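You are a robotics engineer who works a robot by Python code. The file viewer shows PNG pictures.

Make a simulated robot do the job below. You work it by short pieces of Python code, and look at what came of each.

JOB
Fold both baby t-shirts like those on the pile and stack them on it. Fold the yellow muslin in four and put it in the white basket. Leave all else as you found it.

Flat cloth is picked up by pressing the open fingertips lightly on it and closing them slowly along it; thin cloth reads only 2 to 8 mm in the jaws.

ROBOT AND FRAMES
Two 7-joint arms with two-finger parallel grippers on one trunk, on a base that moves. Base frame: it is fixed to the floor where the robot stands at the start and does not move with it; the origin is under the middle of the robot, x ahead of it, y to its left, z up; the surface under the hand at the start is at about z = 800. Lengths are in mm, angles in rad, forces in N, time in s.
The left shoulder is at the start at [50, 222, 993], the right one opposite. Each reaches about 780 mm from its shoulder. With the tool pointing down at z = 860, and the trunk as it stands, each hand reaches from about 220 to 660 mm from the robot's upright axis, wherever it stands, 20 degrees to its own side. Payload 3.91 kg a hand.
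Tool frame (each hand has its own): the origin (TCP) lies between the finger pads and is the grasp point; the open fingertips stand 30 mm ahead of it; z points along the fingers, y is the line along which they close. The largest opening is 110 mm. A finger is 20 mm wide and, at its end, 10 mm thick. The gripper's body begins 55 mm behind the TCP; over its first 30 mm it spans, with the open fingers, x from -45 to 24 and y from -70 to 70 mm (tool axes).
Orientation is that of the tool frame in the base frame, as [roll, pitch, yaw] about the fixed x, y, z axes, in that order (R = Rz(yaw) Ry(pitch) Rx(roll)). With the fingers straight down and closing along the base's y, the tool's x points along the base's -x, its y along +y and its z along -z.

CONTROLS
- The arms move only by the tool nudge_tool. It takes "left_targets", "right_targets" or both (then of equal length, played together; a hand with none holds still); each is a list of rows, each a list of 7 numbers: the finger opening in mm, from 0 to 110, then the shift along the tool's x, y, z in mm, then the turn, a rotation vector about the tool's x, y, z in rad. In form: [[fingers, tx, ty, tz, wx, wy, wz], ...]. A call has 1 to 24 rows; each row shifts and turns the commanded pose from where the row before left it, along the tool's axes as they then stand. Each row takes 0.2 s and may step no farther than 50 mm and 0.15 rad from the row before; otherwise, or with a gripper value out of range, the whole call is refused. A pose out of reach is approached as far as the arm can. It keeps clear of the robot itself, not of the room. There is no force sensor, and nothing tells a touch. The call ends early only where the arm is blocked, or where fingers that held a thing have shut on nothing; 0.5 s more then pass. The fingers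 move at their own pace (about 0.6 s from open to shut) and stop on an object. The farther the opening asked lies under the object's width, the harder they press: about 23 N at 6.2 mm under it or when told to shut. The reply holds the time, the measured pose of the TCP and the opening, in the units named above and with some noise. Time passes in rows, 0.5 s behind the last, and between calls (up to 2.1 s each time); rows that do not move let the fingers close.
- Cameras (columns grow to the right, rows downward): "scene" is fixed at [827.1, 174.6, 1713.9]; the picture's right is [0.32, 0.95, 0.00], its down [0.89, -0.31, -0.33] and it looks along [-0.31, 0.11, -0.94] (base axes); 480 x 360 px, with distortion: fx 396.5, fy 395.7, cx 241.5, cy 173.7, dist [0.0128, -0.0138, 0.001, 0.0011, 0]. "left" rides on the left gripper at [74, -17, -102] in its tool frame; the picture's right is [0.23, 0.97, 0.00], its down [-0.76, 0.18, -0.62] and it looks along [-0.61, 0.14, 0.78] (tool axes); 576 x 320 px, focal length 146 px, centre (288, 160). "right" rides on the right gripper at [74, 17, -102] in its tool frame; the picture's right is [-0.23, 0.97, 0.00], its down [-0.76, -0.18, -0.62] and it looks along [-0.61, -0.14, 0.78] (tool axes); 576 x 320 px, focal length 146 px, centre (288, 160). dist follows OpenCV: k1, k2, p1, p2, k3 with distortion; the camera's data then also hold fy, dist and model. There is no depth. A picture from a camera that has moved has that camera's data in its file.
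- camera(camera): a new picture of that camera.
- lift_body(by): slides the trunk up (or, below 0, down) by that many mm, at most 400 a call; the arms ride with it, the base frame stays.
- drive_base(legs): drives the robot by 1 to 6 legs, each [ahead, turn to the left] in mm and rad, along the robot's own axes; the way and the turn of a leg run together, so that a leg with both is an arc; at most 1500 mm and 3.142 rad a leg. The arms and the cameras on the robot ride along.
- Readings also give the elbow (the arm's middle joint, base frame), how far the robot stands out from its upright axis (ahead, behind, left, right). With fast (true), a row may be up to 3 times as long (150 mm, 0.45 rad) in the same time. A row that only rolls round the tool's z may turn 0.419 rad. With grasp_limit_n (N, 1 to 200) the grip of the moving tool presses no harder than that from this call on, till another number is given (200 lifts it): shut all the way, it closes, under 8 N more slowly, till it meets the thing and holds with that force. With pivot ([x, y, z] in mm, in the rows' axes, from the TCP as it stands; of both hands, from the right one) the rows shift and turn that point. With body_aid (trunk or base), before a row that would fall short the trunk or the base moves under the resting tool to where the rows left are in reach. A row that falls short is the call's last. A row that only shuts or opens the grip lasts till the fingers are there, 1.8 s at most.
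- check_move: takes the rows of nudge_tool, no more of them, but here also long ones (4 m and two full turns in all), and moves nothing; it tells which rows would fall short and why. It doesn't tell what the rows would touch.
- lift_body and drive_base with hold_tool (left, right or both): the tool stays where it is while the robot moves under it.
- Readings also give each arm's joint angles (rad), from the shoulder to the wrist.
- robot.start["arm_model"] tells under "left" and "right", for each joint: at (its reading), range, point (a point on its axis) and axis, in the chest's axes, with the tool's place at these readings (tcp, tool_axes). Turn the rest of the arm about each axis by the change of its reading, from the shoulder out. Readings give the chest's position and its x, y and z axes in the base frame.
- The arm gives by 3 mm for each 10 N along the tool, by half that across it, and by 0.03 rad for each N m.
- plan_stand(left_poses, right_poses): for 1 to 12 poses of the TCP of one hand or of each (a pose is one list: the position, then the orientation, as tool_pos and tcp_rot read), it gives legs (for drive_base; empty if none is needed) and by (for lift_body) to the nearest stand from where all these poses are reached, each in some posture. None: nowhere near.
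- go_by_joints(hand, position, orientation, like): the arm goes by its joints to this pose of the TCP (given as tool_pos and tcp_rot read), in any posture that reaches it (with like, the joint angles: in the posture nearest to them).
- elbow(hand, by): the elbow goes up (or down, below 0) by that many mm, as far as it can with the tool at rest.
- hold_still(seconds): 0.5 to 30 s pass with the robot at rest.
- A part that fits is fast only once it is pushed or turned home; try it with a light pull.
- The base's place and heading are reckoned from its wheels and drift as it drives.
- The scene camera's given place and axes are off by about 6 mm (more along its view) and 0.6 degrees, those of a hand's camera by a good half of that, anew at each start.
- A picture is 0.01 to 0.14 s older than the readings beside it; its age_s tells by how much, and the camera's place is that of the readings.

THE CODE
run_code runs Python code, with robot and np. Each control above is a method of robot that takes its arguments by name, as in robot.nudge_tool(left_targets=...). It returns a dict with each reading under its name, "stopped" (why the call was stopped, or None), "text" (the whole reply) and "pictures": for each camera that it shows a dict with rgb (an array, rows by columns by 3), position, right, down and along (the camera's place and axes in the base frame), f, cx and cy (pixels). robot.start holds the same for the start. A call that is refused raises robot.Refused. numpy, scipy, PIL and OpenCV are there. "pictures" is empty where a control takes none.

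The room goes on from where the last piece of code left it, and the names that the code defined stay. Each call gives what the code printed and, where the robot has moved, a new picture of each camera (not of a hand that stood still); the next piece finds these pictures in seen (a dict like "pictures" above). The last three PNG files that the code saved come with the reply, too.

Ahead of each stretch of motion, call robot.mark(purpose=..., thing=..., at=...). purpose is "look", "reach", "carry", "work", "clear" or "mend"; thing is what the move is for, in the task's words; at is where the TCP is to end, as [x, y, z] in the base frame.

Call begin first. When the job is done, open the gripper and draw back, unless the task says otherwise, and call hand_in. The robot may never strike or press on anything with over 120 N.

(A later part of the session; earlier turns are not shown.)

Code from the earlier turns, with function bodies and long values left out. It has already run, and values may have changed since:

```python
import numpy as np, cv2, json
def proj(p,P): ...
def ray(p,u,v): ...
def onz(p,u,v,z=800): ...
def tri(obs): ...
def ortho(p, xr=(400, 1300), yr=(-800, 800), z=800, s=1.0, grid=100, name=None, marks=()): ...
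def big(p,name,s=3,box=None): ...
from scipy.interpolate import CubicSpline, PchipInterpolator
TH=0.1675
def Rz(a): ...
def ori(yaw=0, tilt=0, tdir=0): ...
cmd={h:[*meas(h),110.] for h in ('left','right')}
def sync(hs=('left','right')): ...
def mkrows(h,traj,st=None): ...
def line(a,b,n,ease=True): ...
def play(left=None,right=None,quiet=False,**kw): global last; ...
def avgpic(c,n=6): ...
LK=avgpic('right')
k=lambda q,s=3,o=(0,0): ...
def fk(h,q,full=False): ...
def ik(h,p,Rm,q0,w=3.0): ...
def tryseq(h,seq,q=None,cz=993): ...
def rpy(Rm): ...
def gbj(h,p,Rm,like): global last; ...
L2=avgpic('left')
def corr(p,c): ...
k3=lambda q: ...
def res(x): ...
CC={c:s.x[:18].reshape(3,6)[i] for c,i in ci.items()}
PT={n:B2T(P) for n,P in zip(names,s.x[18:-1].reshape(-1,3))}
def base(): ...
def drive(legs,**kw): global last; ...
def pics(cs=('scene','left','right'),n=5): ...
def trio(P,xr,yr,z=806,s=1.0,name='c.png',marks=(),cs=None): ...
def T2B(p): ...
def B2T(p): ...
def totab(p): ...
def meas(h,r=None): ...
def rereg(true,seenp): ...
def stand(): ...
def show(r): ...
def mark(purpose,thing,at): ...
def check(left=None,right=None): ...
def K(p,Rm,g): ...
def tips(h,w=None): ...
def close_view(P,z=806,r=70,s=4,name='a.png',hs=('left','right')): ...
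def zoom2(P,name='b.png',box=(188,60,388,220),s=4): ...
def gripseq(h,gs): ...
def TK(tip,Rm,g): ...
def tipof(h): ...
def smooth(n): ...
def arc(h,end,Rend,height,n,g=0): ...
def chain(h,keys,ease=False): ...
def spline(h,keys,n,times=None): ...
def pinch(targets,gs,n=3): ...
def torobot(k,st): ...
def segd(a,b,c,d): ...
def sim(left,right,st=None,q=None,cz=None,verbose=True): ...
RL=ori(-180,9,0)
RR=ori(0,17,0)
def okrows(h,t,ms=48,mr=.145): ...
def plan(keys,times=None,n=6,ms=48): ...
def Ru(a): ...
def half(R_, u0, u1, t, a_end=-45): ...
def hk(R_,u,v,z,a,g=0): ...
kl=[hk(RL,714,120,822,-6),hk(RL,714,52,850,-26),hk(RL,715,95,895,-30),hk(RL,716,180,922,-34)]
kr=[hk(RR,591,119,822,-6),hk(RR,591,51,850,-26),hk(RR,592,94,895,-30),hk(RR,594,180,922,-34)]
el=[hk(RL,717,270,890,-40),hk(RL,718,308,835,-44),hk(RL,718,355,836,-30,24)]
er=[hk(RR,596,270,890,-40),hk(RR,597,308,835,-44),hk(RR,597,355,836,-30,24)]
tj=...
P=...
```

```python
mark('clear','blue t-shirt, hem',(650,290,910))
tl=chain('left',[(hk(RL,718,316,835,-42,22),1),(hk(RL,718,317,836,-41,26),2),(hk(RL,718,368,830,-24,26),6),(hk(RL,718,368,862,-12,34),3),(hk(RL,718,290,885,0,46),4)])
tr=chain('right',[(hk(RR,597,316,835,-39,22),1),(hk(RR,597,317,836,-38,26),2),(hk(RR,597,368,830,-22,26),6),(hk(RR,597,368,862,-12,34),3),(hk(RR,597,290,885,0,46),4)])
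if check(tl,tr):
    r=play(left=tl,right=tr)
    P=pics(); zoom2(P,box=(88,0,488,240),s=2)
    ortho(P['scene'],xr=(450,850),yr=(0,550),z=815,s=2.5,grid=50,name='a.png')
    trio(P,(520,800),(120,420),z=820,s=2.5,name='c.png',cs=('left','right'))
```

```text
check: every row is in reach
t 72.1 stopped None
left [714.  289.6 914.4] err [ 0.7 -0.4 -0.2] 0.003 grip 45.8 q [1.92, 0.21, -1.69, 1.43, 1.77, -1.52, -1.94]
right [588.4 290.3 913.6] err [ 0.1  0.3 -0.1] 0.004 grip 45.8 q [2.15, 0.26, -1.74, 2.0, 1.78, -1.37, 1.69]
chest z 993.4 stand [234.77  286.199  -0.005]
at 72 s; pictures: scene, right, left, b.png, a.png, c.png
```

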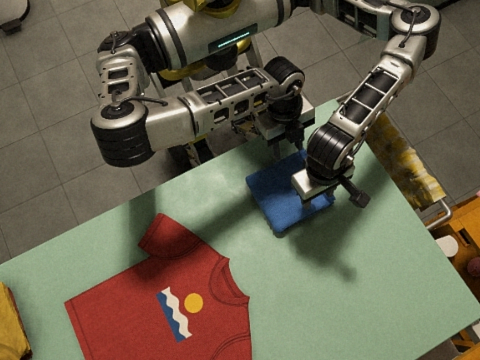

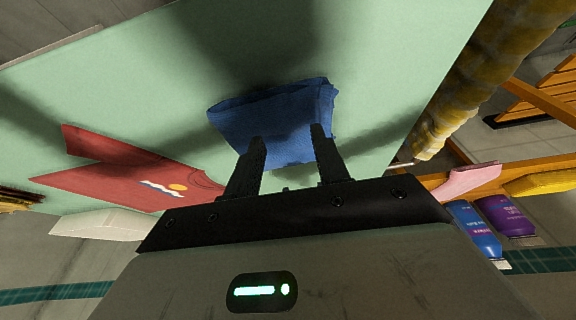

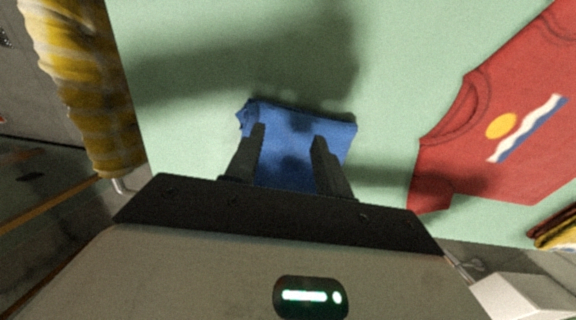

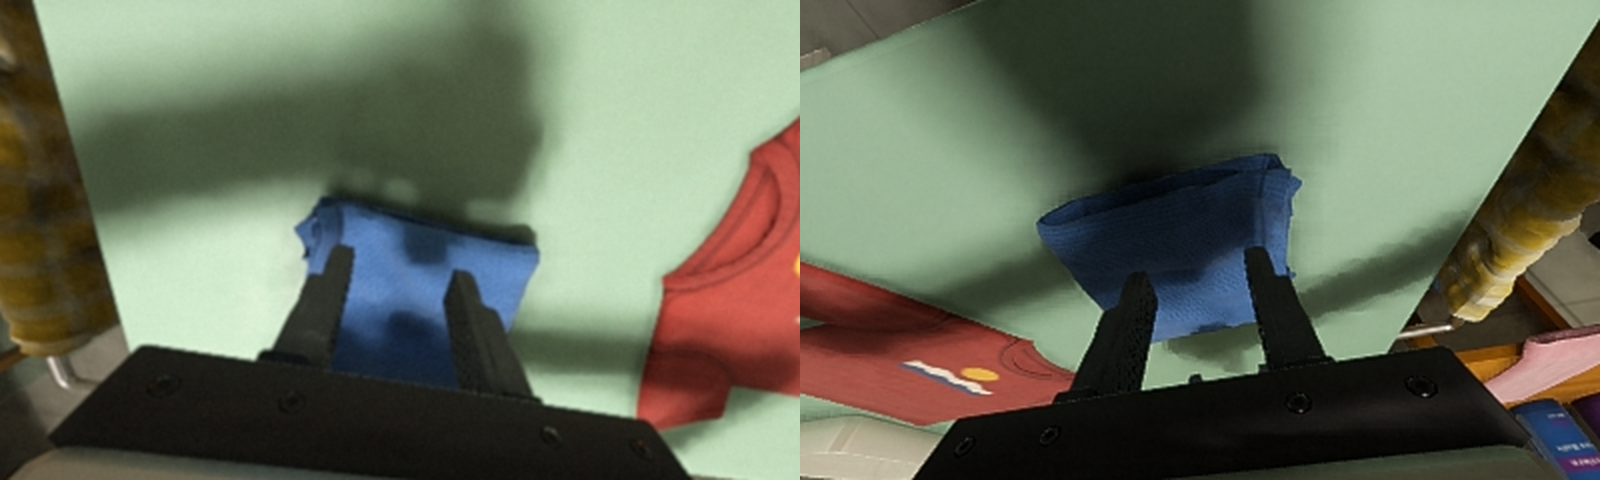

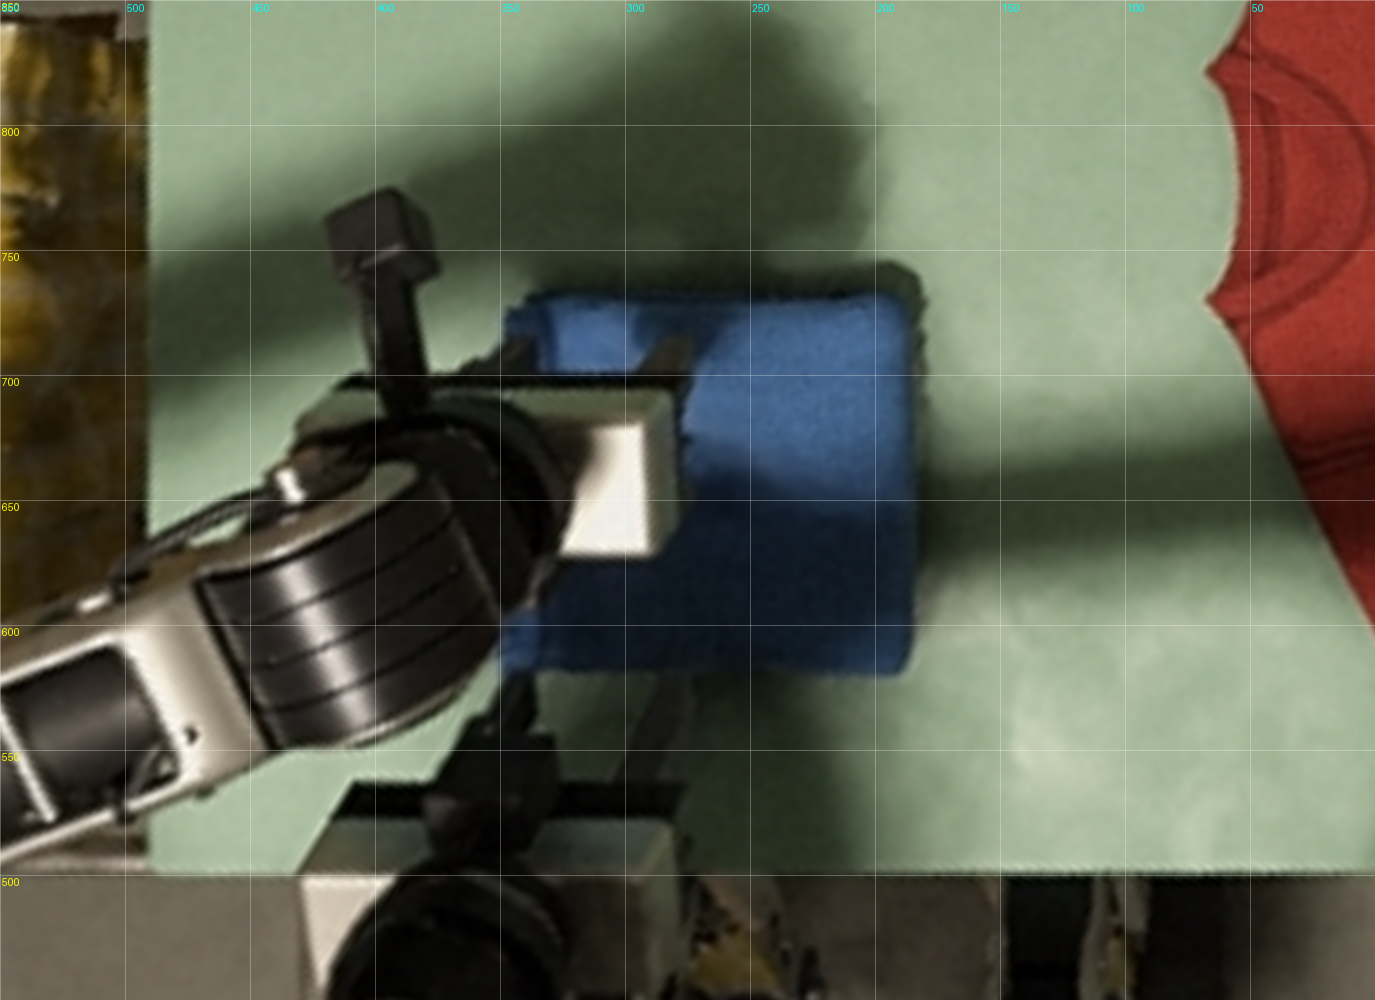

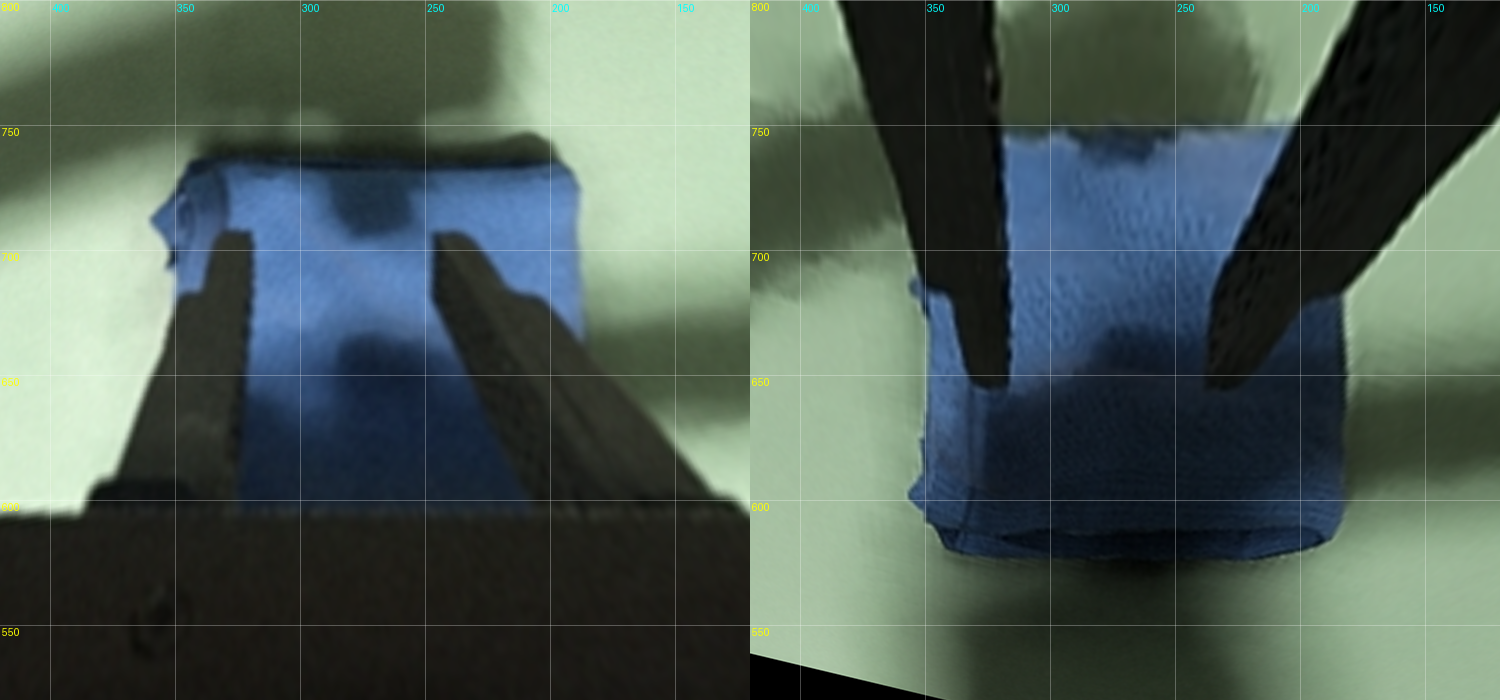

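```python
RL2=ori(-180,6,0); RR2=ori(0,14,0)
kl=[hk(RL2,715,222,862,10,48),hk(RL2,715,206,838,15,48)]
kr=[hk(RR2,599,222,862,10,48),hk(RR2,599,206,838,15,48)]
sim(kl+[hk(RL2,715,206,808,15,48)],kr+[hk(RR2,599,206,808,15,48)])
mark('reach','blue t-shirt, folded end',(657,200,837))
tj=plan({'left':kl,'right':kr},[0,.65,1],7)
if check(**tj):
    r=play(**tj)
    P=pics(('left','right')); close_view(P,z=815); zoom2(P)
L2c=corr(L2,CC['left'])
for q in [(220,530),(380,545),(470,447),(330,630)]: print(q,[(Rz(-TH)@onz(L2c,*k3(q),z)).round().tolist() for z in (0,420)])
```

```text
0  l e0.0/0.000 q[1.88, -0.15, -1.74, 1.05, 1.78, -1.66, -1.98] r e0.0/0.000 q[2.07, 0.64, -1.79, 2.21, 1.7, -1.23, 1.58] d 127
1  l e0.1/0.000 q[1.81, -0.28, -1.76, 0.9, 1.71, -1.72, -2.01] r e0.0/0.000 q[2.01, 0.77, -1.83, 2.28, 1.61, -1.13, 1.55] d 124
2  l e0.0/0.000 q[1.74, -0.27, -1.75, 0.92, 1.64, -1.69, -1.99] r e0.0/0.000 q[1.94, 0.76, -1.88, 2.3, 1.5, -1.09, 1.59] d 126
check: every row is in reach
t 74.0 stopped None
left [712.  198.3 866.8] err [ 0.2 -0.  -0. ] 0.001 grip 48.6 q [1.83, -0.3, -1.78, 0.88, 1.74, -1.71, -2.02]
right [591.2 198.1 865.8] err [-0.6 -0.4 -0.3] 0.006 grip 49.0 q [2.0, 0.78, -1.82, 2.29, 1.6, -1.14, 1.55]
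chest z 992.6 stand [234.77  286.199  -0.005]
(220, 530) [[-1771.0, -1062.0, 0.0], [-918.0, -596.0, 420.0]]
(380, 545) [[-1274.0, -1106.0, 0.0], [-620.0, -623.0, 420.0]]
(470, 447) [[-751.0, -668.0, 0.0], [-307.0, -360.0, 420.0]]
(330, 630) [[-1816.0, -1655.0, 0.0], [-945.0, -951.0, 420.0]]
at 74 s; pictures: scene, right, left, a.png, b.png
```

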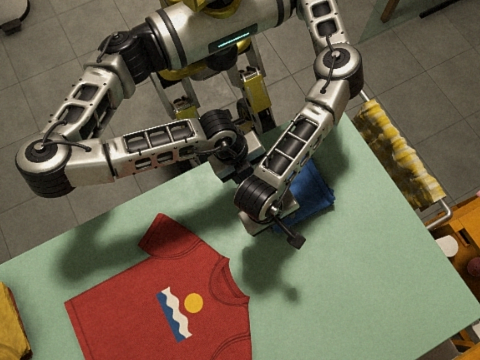

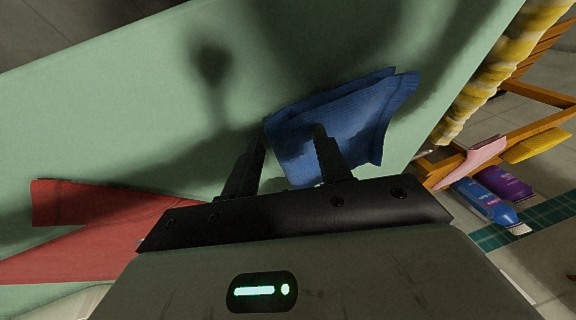

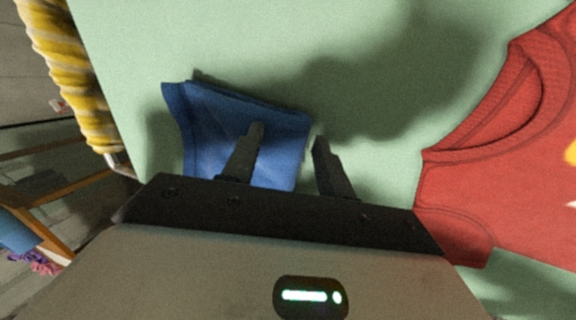

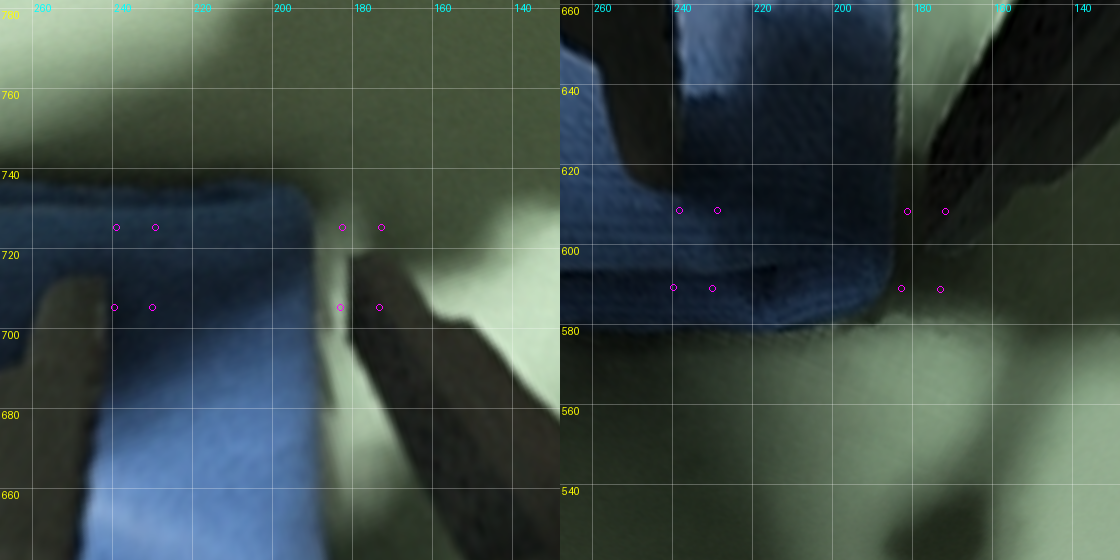

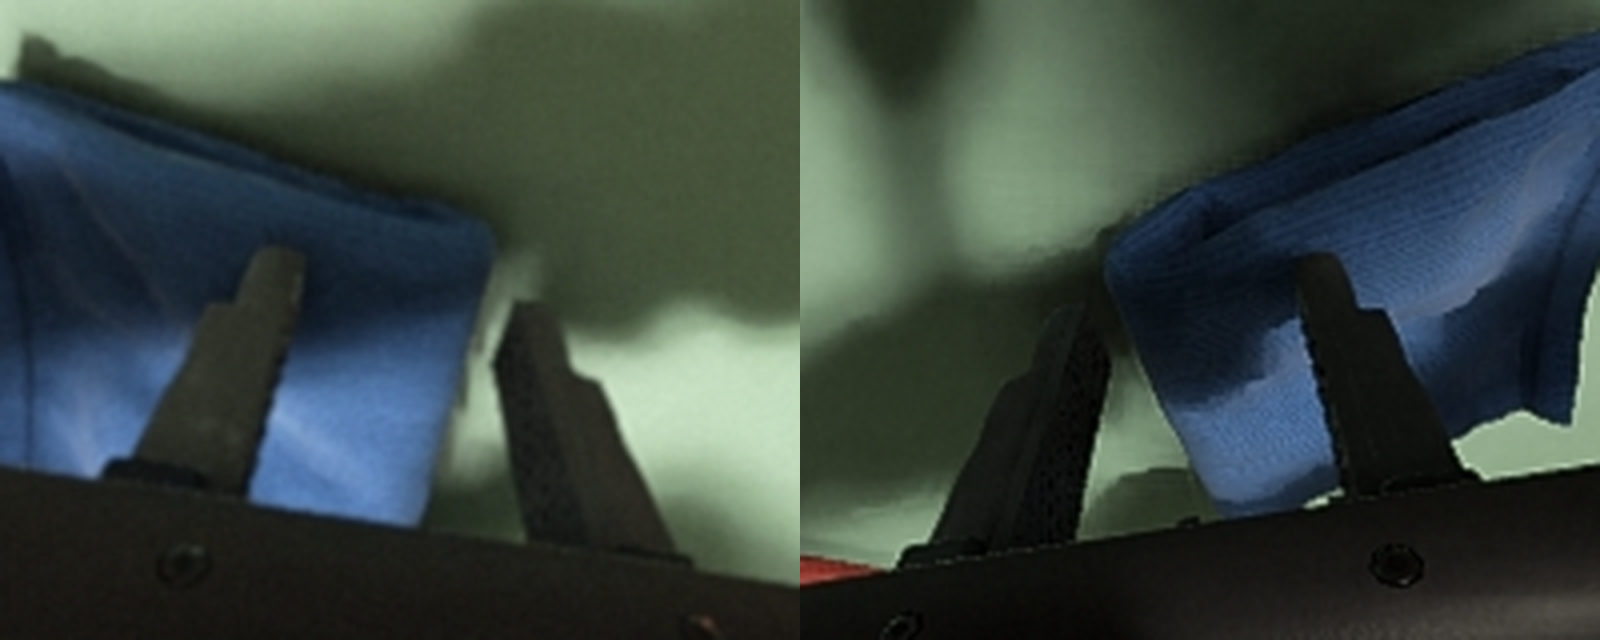

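```python
def nose(R_,u,v,a=15,W=48):
    out=[]
    for w in (W-5,W-10,W-15,W-20,W-25,W-30,W-35,W-40,0):
        z=max(801+(w/2+10)*np.sin(np.radians(a))+2.2,806.5)
        out.append(hk(R_,u,v,z,a,w))
    return out
tl=line(cmd['left'],hk(RL2,715,208,812.5,15,48),4)+nose(RL2,715,208)
tr=line(cmd['right'],hk(RR2,602,205,812.5,15,48),4)+nose(RR2,602,205)
r=play(left=tl,right=tr)
P=pics(); zoom2(P)
ortho(P['scene'],xr=(450,850),yr=(0,550),z=815,s=2.5,grid=50,name='a.png')
```

```text
t 78.8 stopped None
left [711.8 200.8 837.6] err [-0.   0.6  2.3] 0.003 grip 9.1 q [1.78, -0.29, -1.83, 0.91, 1.73, -1.65, -2.0]
right [594.4 197.6 837.5] err [-0.3  0.1  2.9] 0.008 grip 8.8 q [1.96, 0.78, -1.89, 2.29, 1.51, -1.08, 1.56]
chest z 991.8 stand [234.77  286.199  -0.005]
at 79 s; pictures: scene, right, left, b.png, a.png
```

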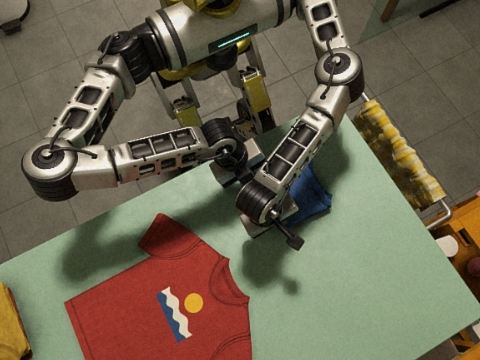

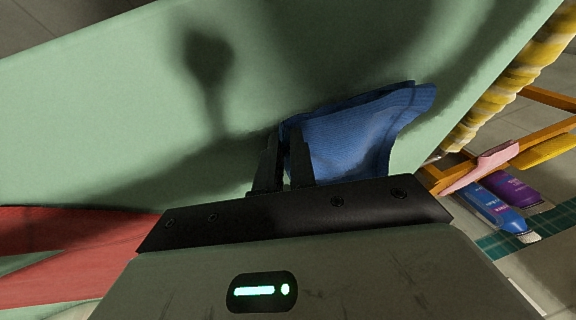

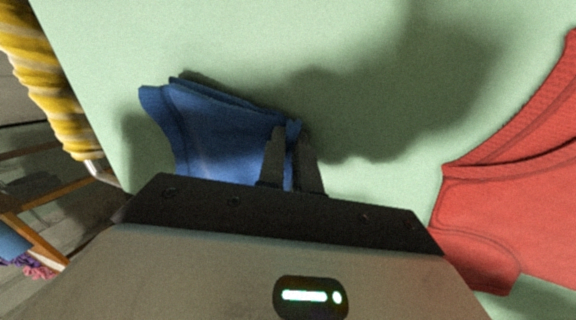

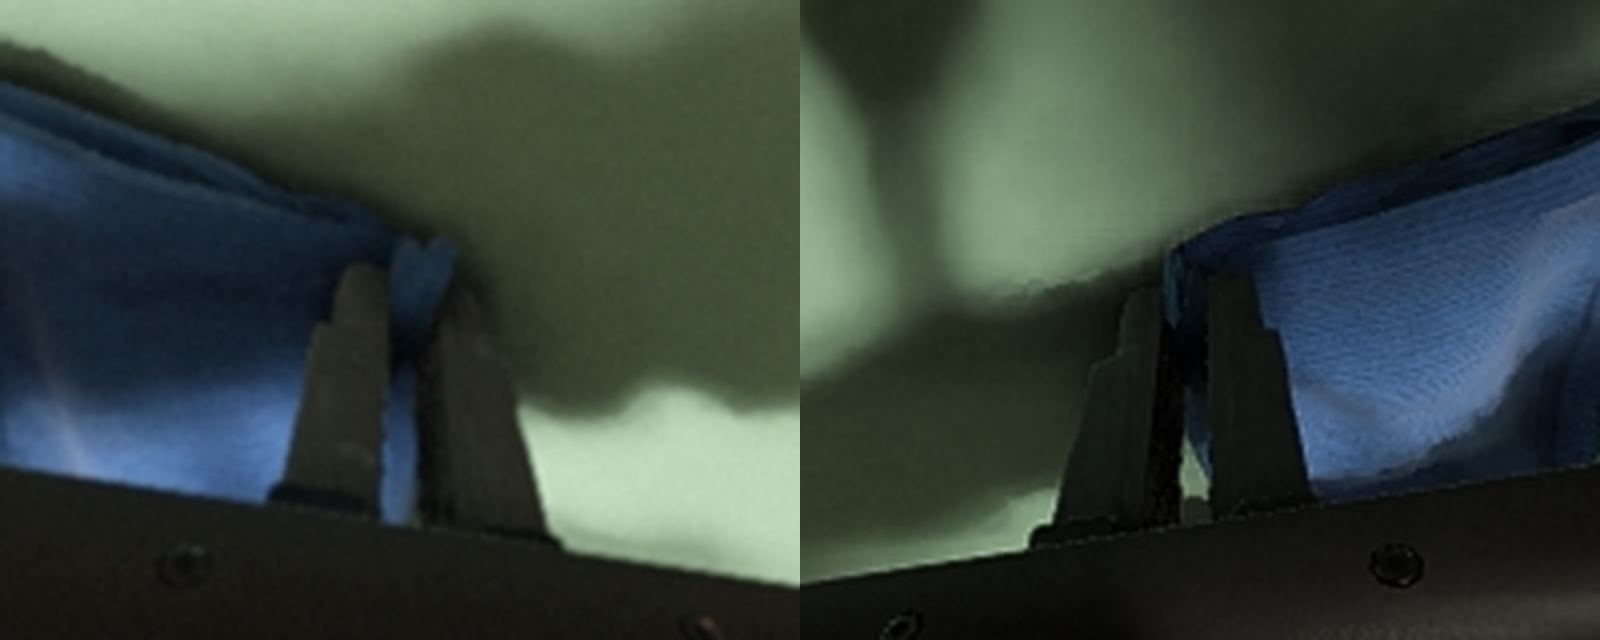

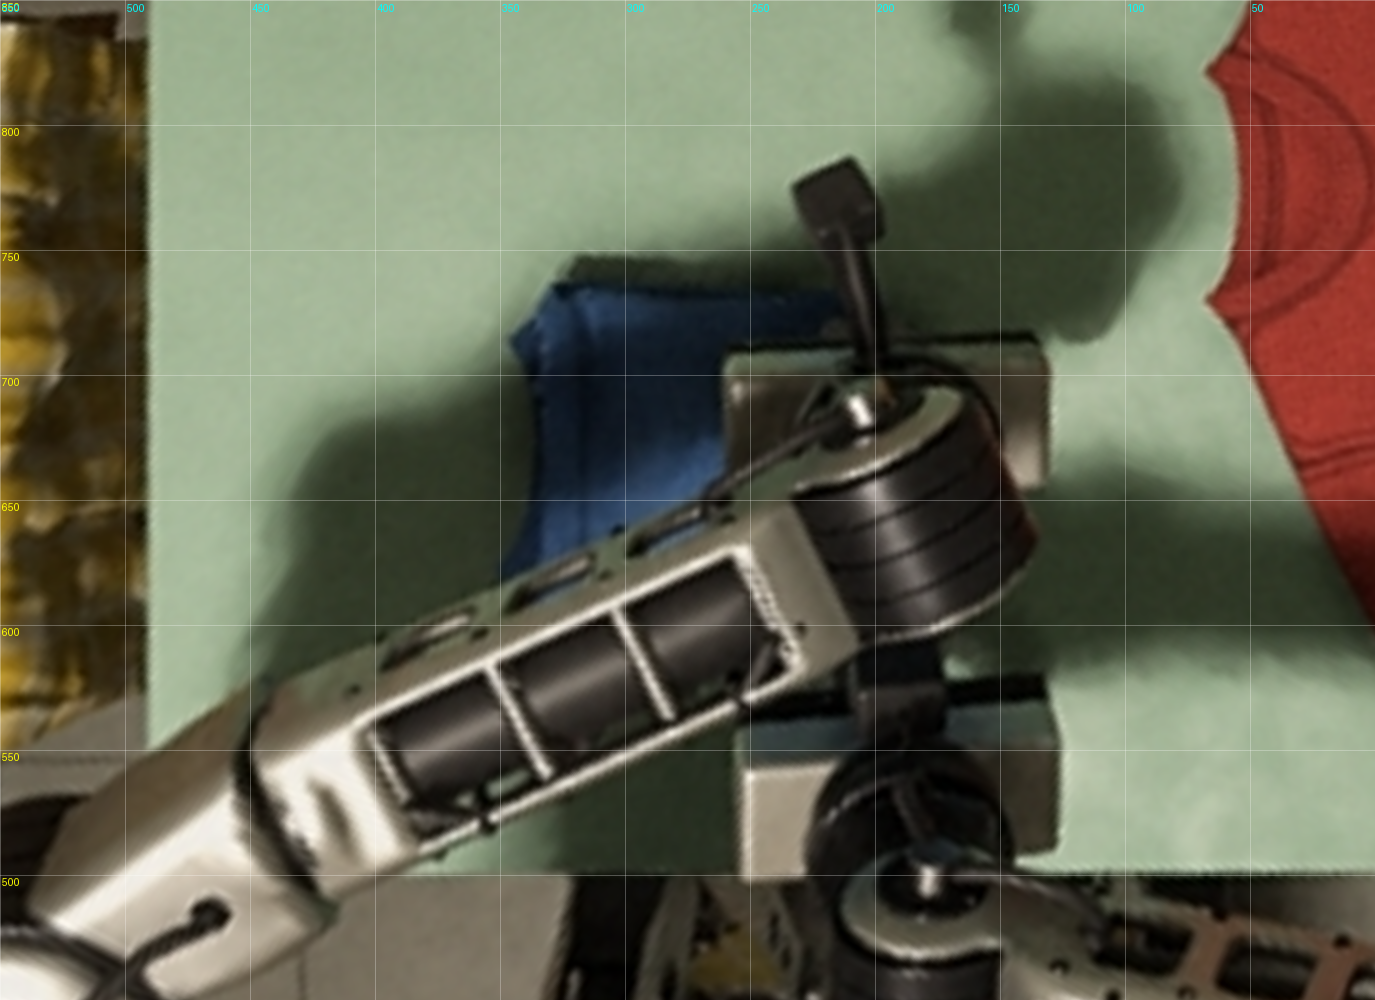

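```python
def pair(c,psi,a,g=0,d=113,Rs=None):
    Rs=Rs or (RL2,RR2); A=Rz(np.radians(psi)); e=A@np.array([d/2,0,0]); c=np.array(c,float)
    return {'left':TK(c+e,A@Ru(a)@Rs[0],g),'right':TK(c-e,A@Ru(a)@Rs[1],g)}
def pairpath(keys,times,n=8,ms=48,Rs=None):
    # keys: (u,v,z,psi,a,d,g)
    A=np.array(keys,float); f=PchipInterpolator(times,A)
    while True:
        tj={'left':[],'right':[]}
        for t in np.clip(smooth(n),0,1):
            x=f(t); p=pair(x[:3],x[3],x[4],max(0,x[6]),x[5],Rs)
            for h in tj: tj[h].append(p[h])
        if all(okrows(h,t,ms) for h,t in tj.items()): return tj
        n+=1
keys=[(658.5,206.5,806.5,0,15,113,0),(658,225,880,0,14,113,0),(656,265,965,0,5,113,0),(648,282,1005,25,-3,113,0),(635,286,1010,90,-12,113,0)]
tj=pairpath(keys,[0,.2,.42,.62,1],20)
print(len(tj['left'])); sim(tj['left'][3::4],tj['right'][3::4])
if check(**tj):
    mark('carry','blue t-shirt, to the pile',(545,-444,880))
    r=play(**tj)
    P=pics(); zoom2(P,box=(88,0,488,240),s=2); big(P['scene'],'a.png',5,(200,60,400,260))
```

```text
28
0  l e0.0/0.000 q[1.82, -0.25, -1.76, 0.94, 1.72, -1.71, -2.0] r e0.0/0.000 q[2.01, 0.73, -1.83, 2.26, 1.62, -1.13, 1.56] d 122
1  l e0.0/0.000 q[1.93, -0.18, -1.73, 0.99, 1.79, -1.76, -2.02] r e0.0/0.000 q[2.11, 0.66, -1.73, 2.18, 1.79, -1.23, 1.53] d 120
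2  l e0.0/0.000 q[2.06, 0.01, -1.66, 1.11, 1.9, -1.75, -2.05] r e0.0/0.000 q[2.24, 0.43, -1.64, 1.93, 1.98, -1.44, 1.5] d 118
3  l e0.0/0.000 q[2.15, 0.19, -1.64, 1.25, 2.0, -1.73, -1.69] r e0.0/0.000 q[2.26, 0.39, -1.54, 1.82, 2.03, -1.6, 1.08] d 126
4  l e0.0/0.000 q[2.23, 0.32, -1.69, 1.46, 2.03, -1.66, -1.15] r e0.0/0.000 q[2.2, 0.48, -1.48, 1.85, 1.98, -1.63, 0.57] d 126
5  l e0.0/0.000 q[2.33, 0.36, -1.75, 1.6, 2.07, -1.63, -0.65] r e0.0/0.000 q[2.12, 0.55, -1.41, 1.84, 1.95, -1.62, 0.07] d 126
6  l e0.0/0.000 q[2.4, 0.34, -1.8, 1.65, 2.12, -1.63, -0.33] r e0.0/0.000 q[2.05, 0.57, -1.37, 1.79, 1.95, -1.61, -0.28] d 126
check: every row is in reach
t 85.3 stopped None
left [ 629.3  339.5 1038.6] err [ 0.5  0.1 -0.6] 0.004 grip 7.3 q [2.33, 0.34, -1.72, 1.64, 2.06, -1.69, -0.3]
right [ 628.8  221.6 1037.8] err [-0.1 -0.7 -0.7] 0.003 grip 7.3 q [2.04, 0.58, -1.36, 1.8, 1.94, -1.62, -0.28]
chest z 992.5 stand [234.77  286.199  -0.005]
at 87 s; pictures: scene, right, left, b.png, a.png
```

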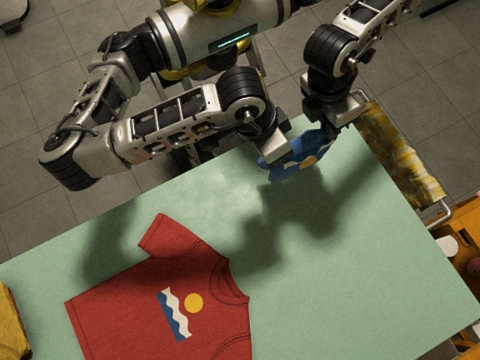

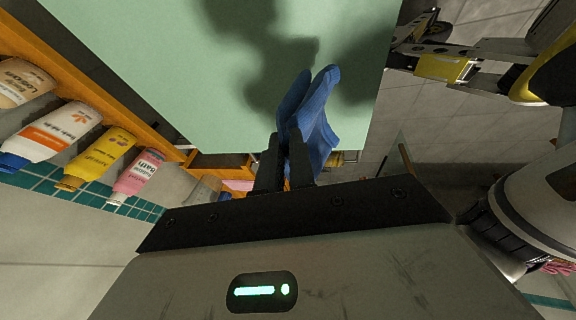

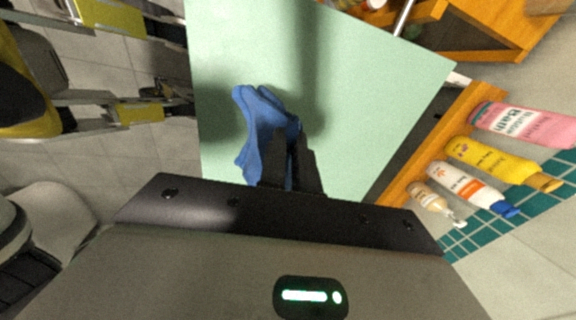

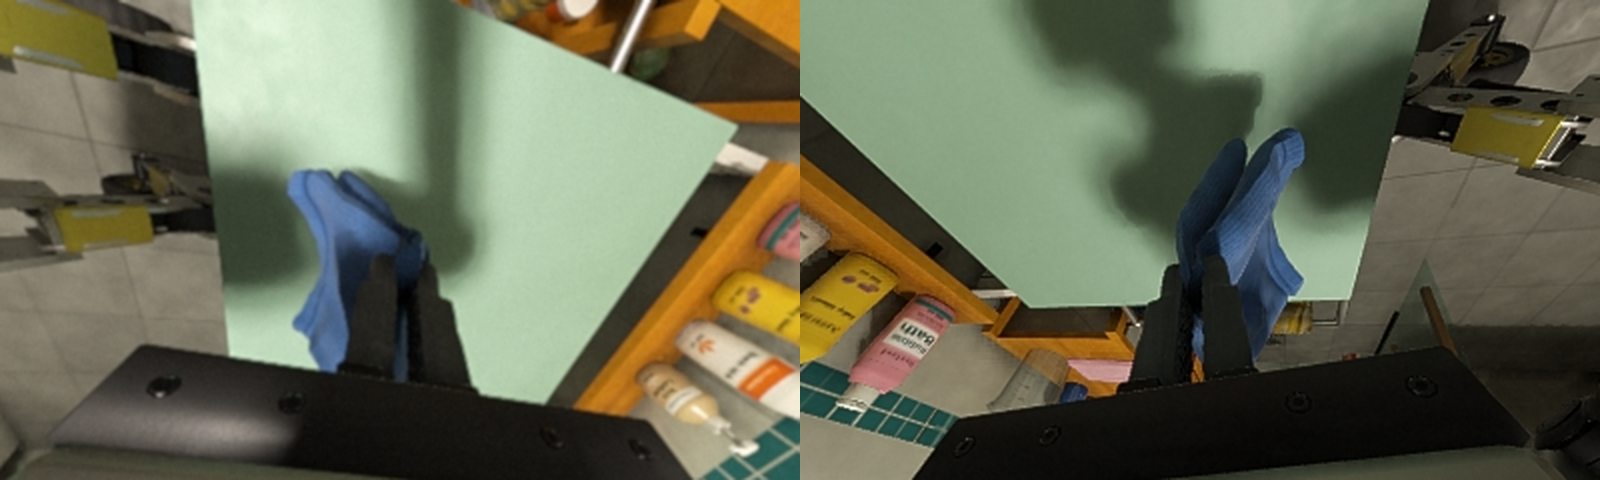

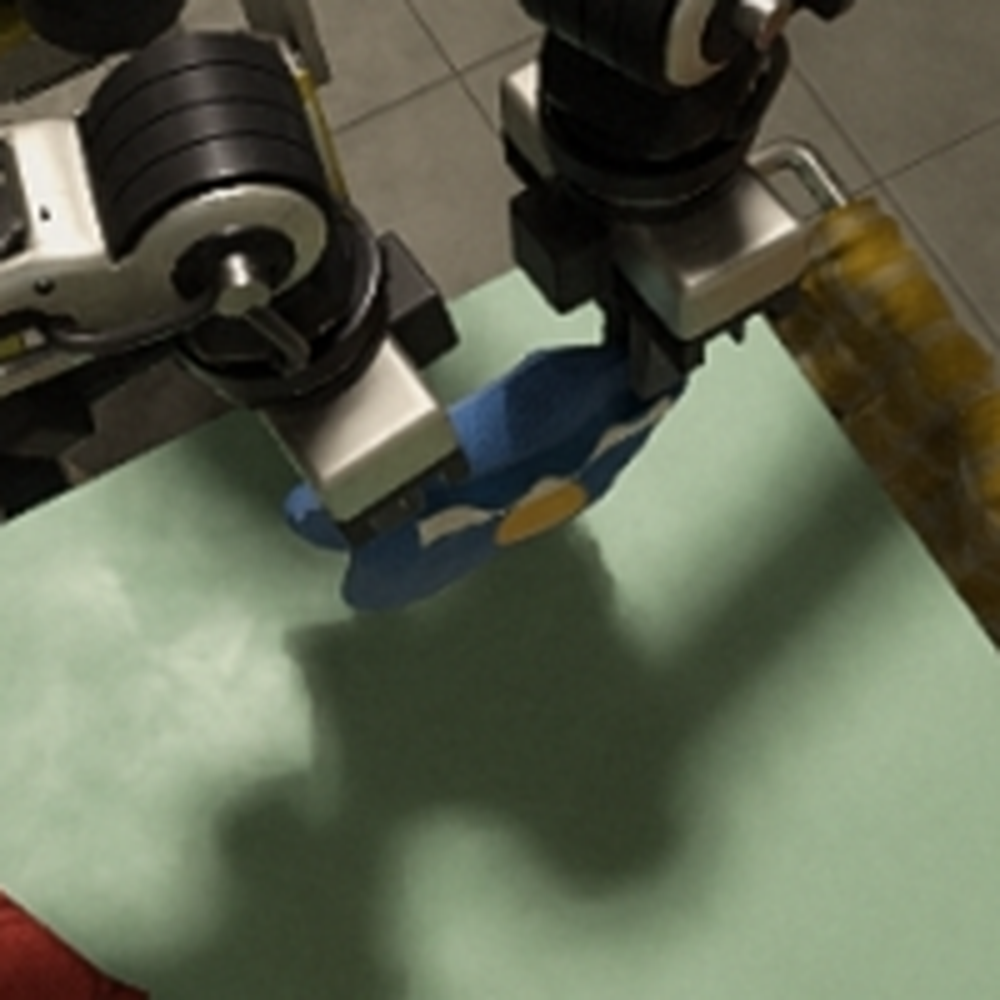

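```python
print('hem L',tri([(P['left'],238,89),(P['right'],338,142)]))
print('hem R',tri([(P['left'],238,162),(P['right'],335,67)]))
big(P['left'],'a.png',8,(210,70,330,195)); big(P['right'],'b.png',8,(250,55,370,190))
for st in ([235,-100,-45],[215,-150,-38],[235,-130,-42]):
    s2=np.array([st[0],st[1],np.radians(st[2])]); print(st)
    ks=[pair((670,-444,1000),90,-38),pair((620,-444,950),90,-45),pair((555,-444,865),90,-48),pair((510,-444,875),90,-45)]
    sim([k['left'] for k in ks],[k['right'] for k in ks],s2)
```

```text
hem L (array([579.7, 358.2, 898. ]), array([2.4, 2.4]))
hem R (array([585.9, 222.1, 885. ]), array([0.2, 0.2]))
[235, -100, -45]
0  l e0.0/0.000 q[2.33, 0.09, -2.03, 1.36, 1.78, -1.73, 0.27] r e0.1/0.000 q[1.78, 0.27, -1.3, 1.03, 1.83, -1.3, -1.63] d 126
1  l e0.0/0.000 q[2.31, -0.02, -2.05, 1.54, 1.74, -1.71, 0.55] r e0.0/0.000 q[1.63, 0.57, -1.29, 1.51, 1.74, -1.08, -1.52] d 126
2  l e0.0/0.000 q[2.15, -0.2, -2.03, 1.61, 1.69, -1.73, 0.86] r e0.0/0.000 q[1.43, 0.85, -1.34, 1.84, 1.64, -0.86, -1.52] d 126
3  l e0.0/0.000 q[2.17, -0.25, -1.94, 1.58, 1.77, -1.77, 0.89] r e0.0/0.000 q[1.46, 0.97, -1.32, 1.96, 1.7, -0.94, -1.51] d 126
[215, -150, -38]
0  l e0.0/0.000 q[2.34, 0.12, -1.99, 1.44, 1.75, -1.69, 0.23] r e0.1/0.000 q[1.8, 0.39, -1.33, 1.26, 1.77, -1.25, -1.4] d 126
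1  l e0.0/0.000 q[2.34, 0.02, -2.01, 1.65, 1.7, -1.67, 0.53] r e0.0/0.000 q[1.66, 0.67, -1.34, 1.69, 1.64, -1.04, -1.28] d 126
2  l e0.0/0.000 q[2.19, -0.17, -2.01, 1.75, 1.65, -1.68, 0.87] r e0.0/0.000 q[1.47, 0.94, -1.4, 2.03, 1.45, -0.82, -1.22] d 126
3  l e0.0/0.000 q[2.19, -0.21, -1.9, 1.74, 1.73, -1.75, 0.9] r e0.0/0.000 q[1.51, 1.06, -1.37, 2.15, 1.54, -0.89, -1.22] d 126
[235, -130, -42]
0  l e0.0/0.000 q[2.35, 0.13, -2.0, 1.45, 1.78, -1.72, 0.29] r e0.1/0.000 q[1.79, 0.36, -1.31, 1.21, 1.8, -1.27, -1.48] d 126
1  l e0.0/0.000 q[2.34, 0.0, -2.02, 1.64, 1.74, -1.7, 0.58] r e0.0/0.000 q[1.64, 0.64, -1.31, 1.65, 1.69, -1.05, -1.38] d 126
2  l e0.0/0.000 q[2.18, -0.19, -2.01, 1.71, 1.69, -1.72, 0.9] r e0.0/0.000 q[1.45, 0.92, -1.37, 1.98, 1.54, -0.83, -1.35] d 126
3  l e0.0/0.000 q[2.19, -0.24, -1.91, 1.69, 1.77, -1.76, 0.93] r e0.0/0.000 q[1.48, 1.04, -1.34, 2.09, 1.62, -0.91, -1.36] d 126
at 87 s; pictures: a.png, b.png
```

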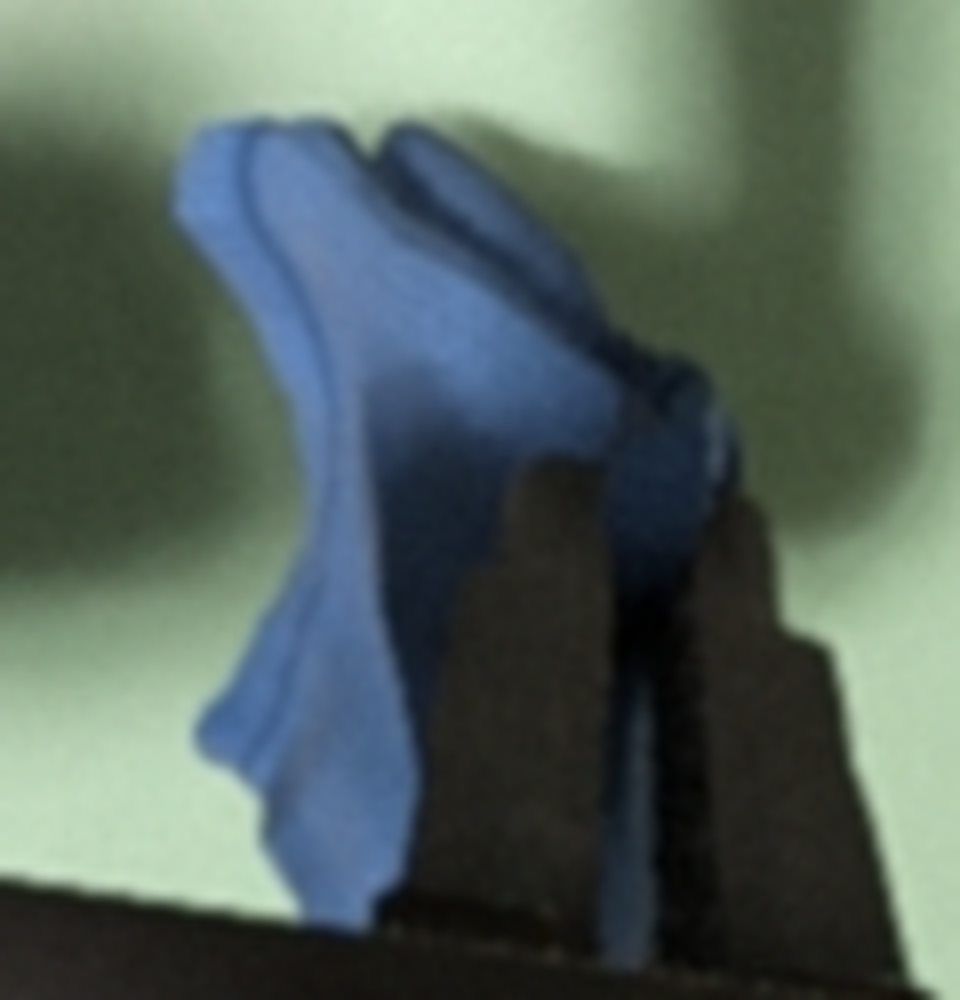

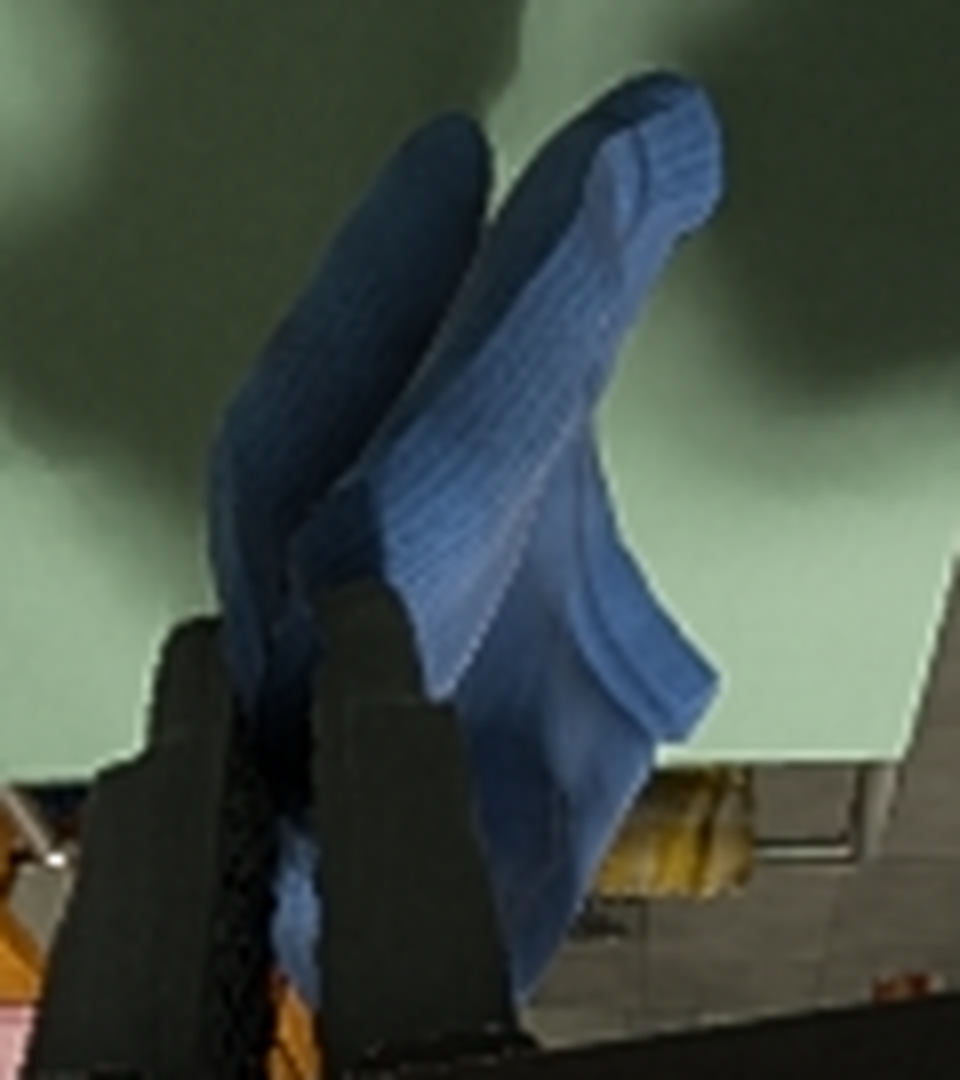

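```python
def goto(u,v,hd,back=False):
    s=stand(); d=np.array([u,v])-s[:2]; a=np.arctan2(d[1],d[0]); Ld=np.linalg.norm(d)
    if back: a=a+np.pi; Ld=-Ld
    w=lambda x:(x+np.pi)%(2*np.pi)-np.pi
    return drive([[0,w(a-s[2])],[Ld,0],[0,w(np.radians(hd)-a)]])
mark('carry','blue t-shirt, to the pile',(545,-444,880))
r=goto(228,-105,-44)
P=pics()
trio(P,(450,950),(-650,50),z=803,s=1.2,marks=[PT[n] for n in PT],cs=('left','right'))
```

```text
t 95.3 stopped None
left [ 573.7 -335.6 1038.6] err [0. 0. 0.] 0.0 grip 7.3 q [2.33, 0.34, -1.71, 1.65, 2.06, -1.68, -0.29]
right [ 494.6 -422.3 1037.9] err [0. 0. 0.] 0.0 grip 7.3 q [2.04, 0.58, -1.36, 1.79, 1.94, -1.62, -0.29]
chest z 992.5 stand [ 247.721 -105.489   -0.746]
at 96 s; pictures: scene, right, left, c.png
```

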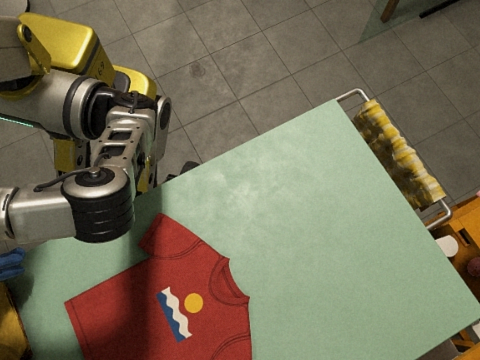

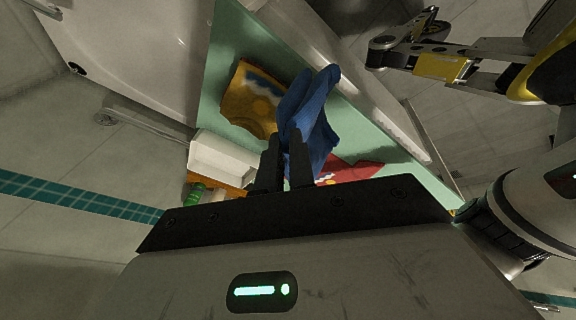

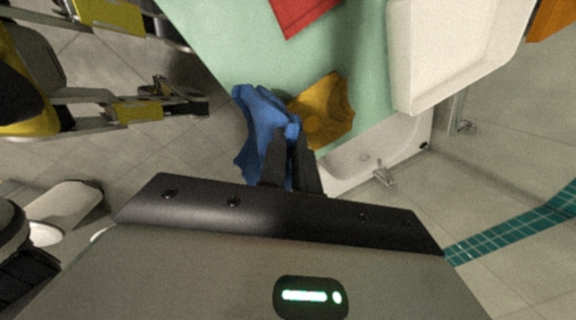

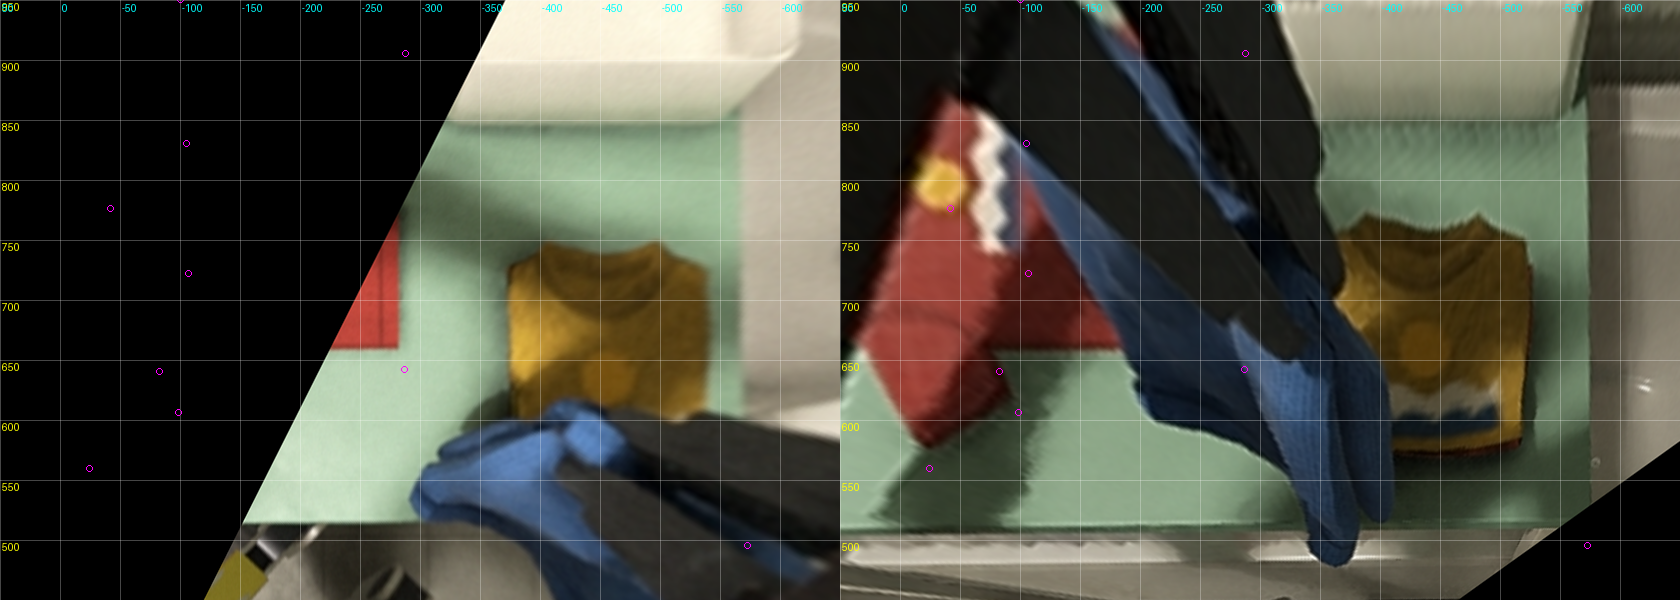

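```python
raw={c:corr(avgpic(c,6),CC[c]) for c in ('left','right')}
rereg([PT['rhn'],PT['rst'],PT['tcr'],PT['sun']],[(659,-282),(576,-25),(515.5,-570),(793,-38)])
P={c:totab(raw[c]) for c in raw}
print(stand())
trio(P,(480,800),(-600,-300),z=836,s=2.5,cs=('left','right'))
ortho(totab(corr(LK,CC['right'])) if False else {**corr(LK,CC['right']),**{k:Rz(-TH)@corr(LK,CC['right'])[k] for k in ('position','right','down','along')}},xr=(480,800),yr=(-600,-300),z=836,s=2.5,grid=50,name='b.png')
```

```text
TO [np.float64(0.1603492428775617), array([21.00954456,  0.40451963,  0.        ])] res [[1.1, -2.2], [-0.6, 3.3], [0.2, -0.5], [-0.7, -0.6]]
[ 230.97092572 -105.73848311   -0.75234924]
at 96 s; pictures: c.png, b.png
```

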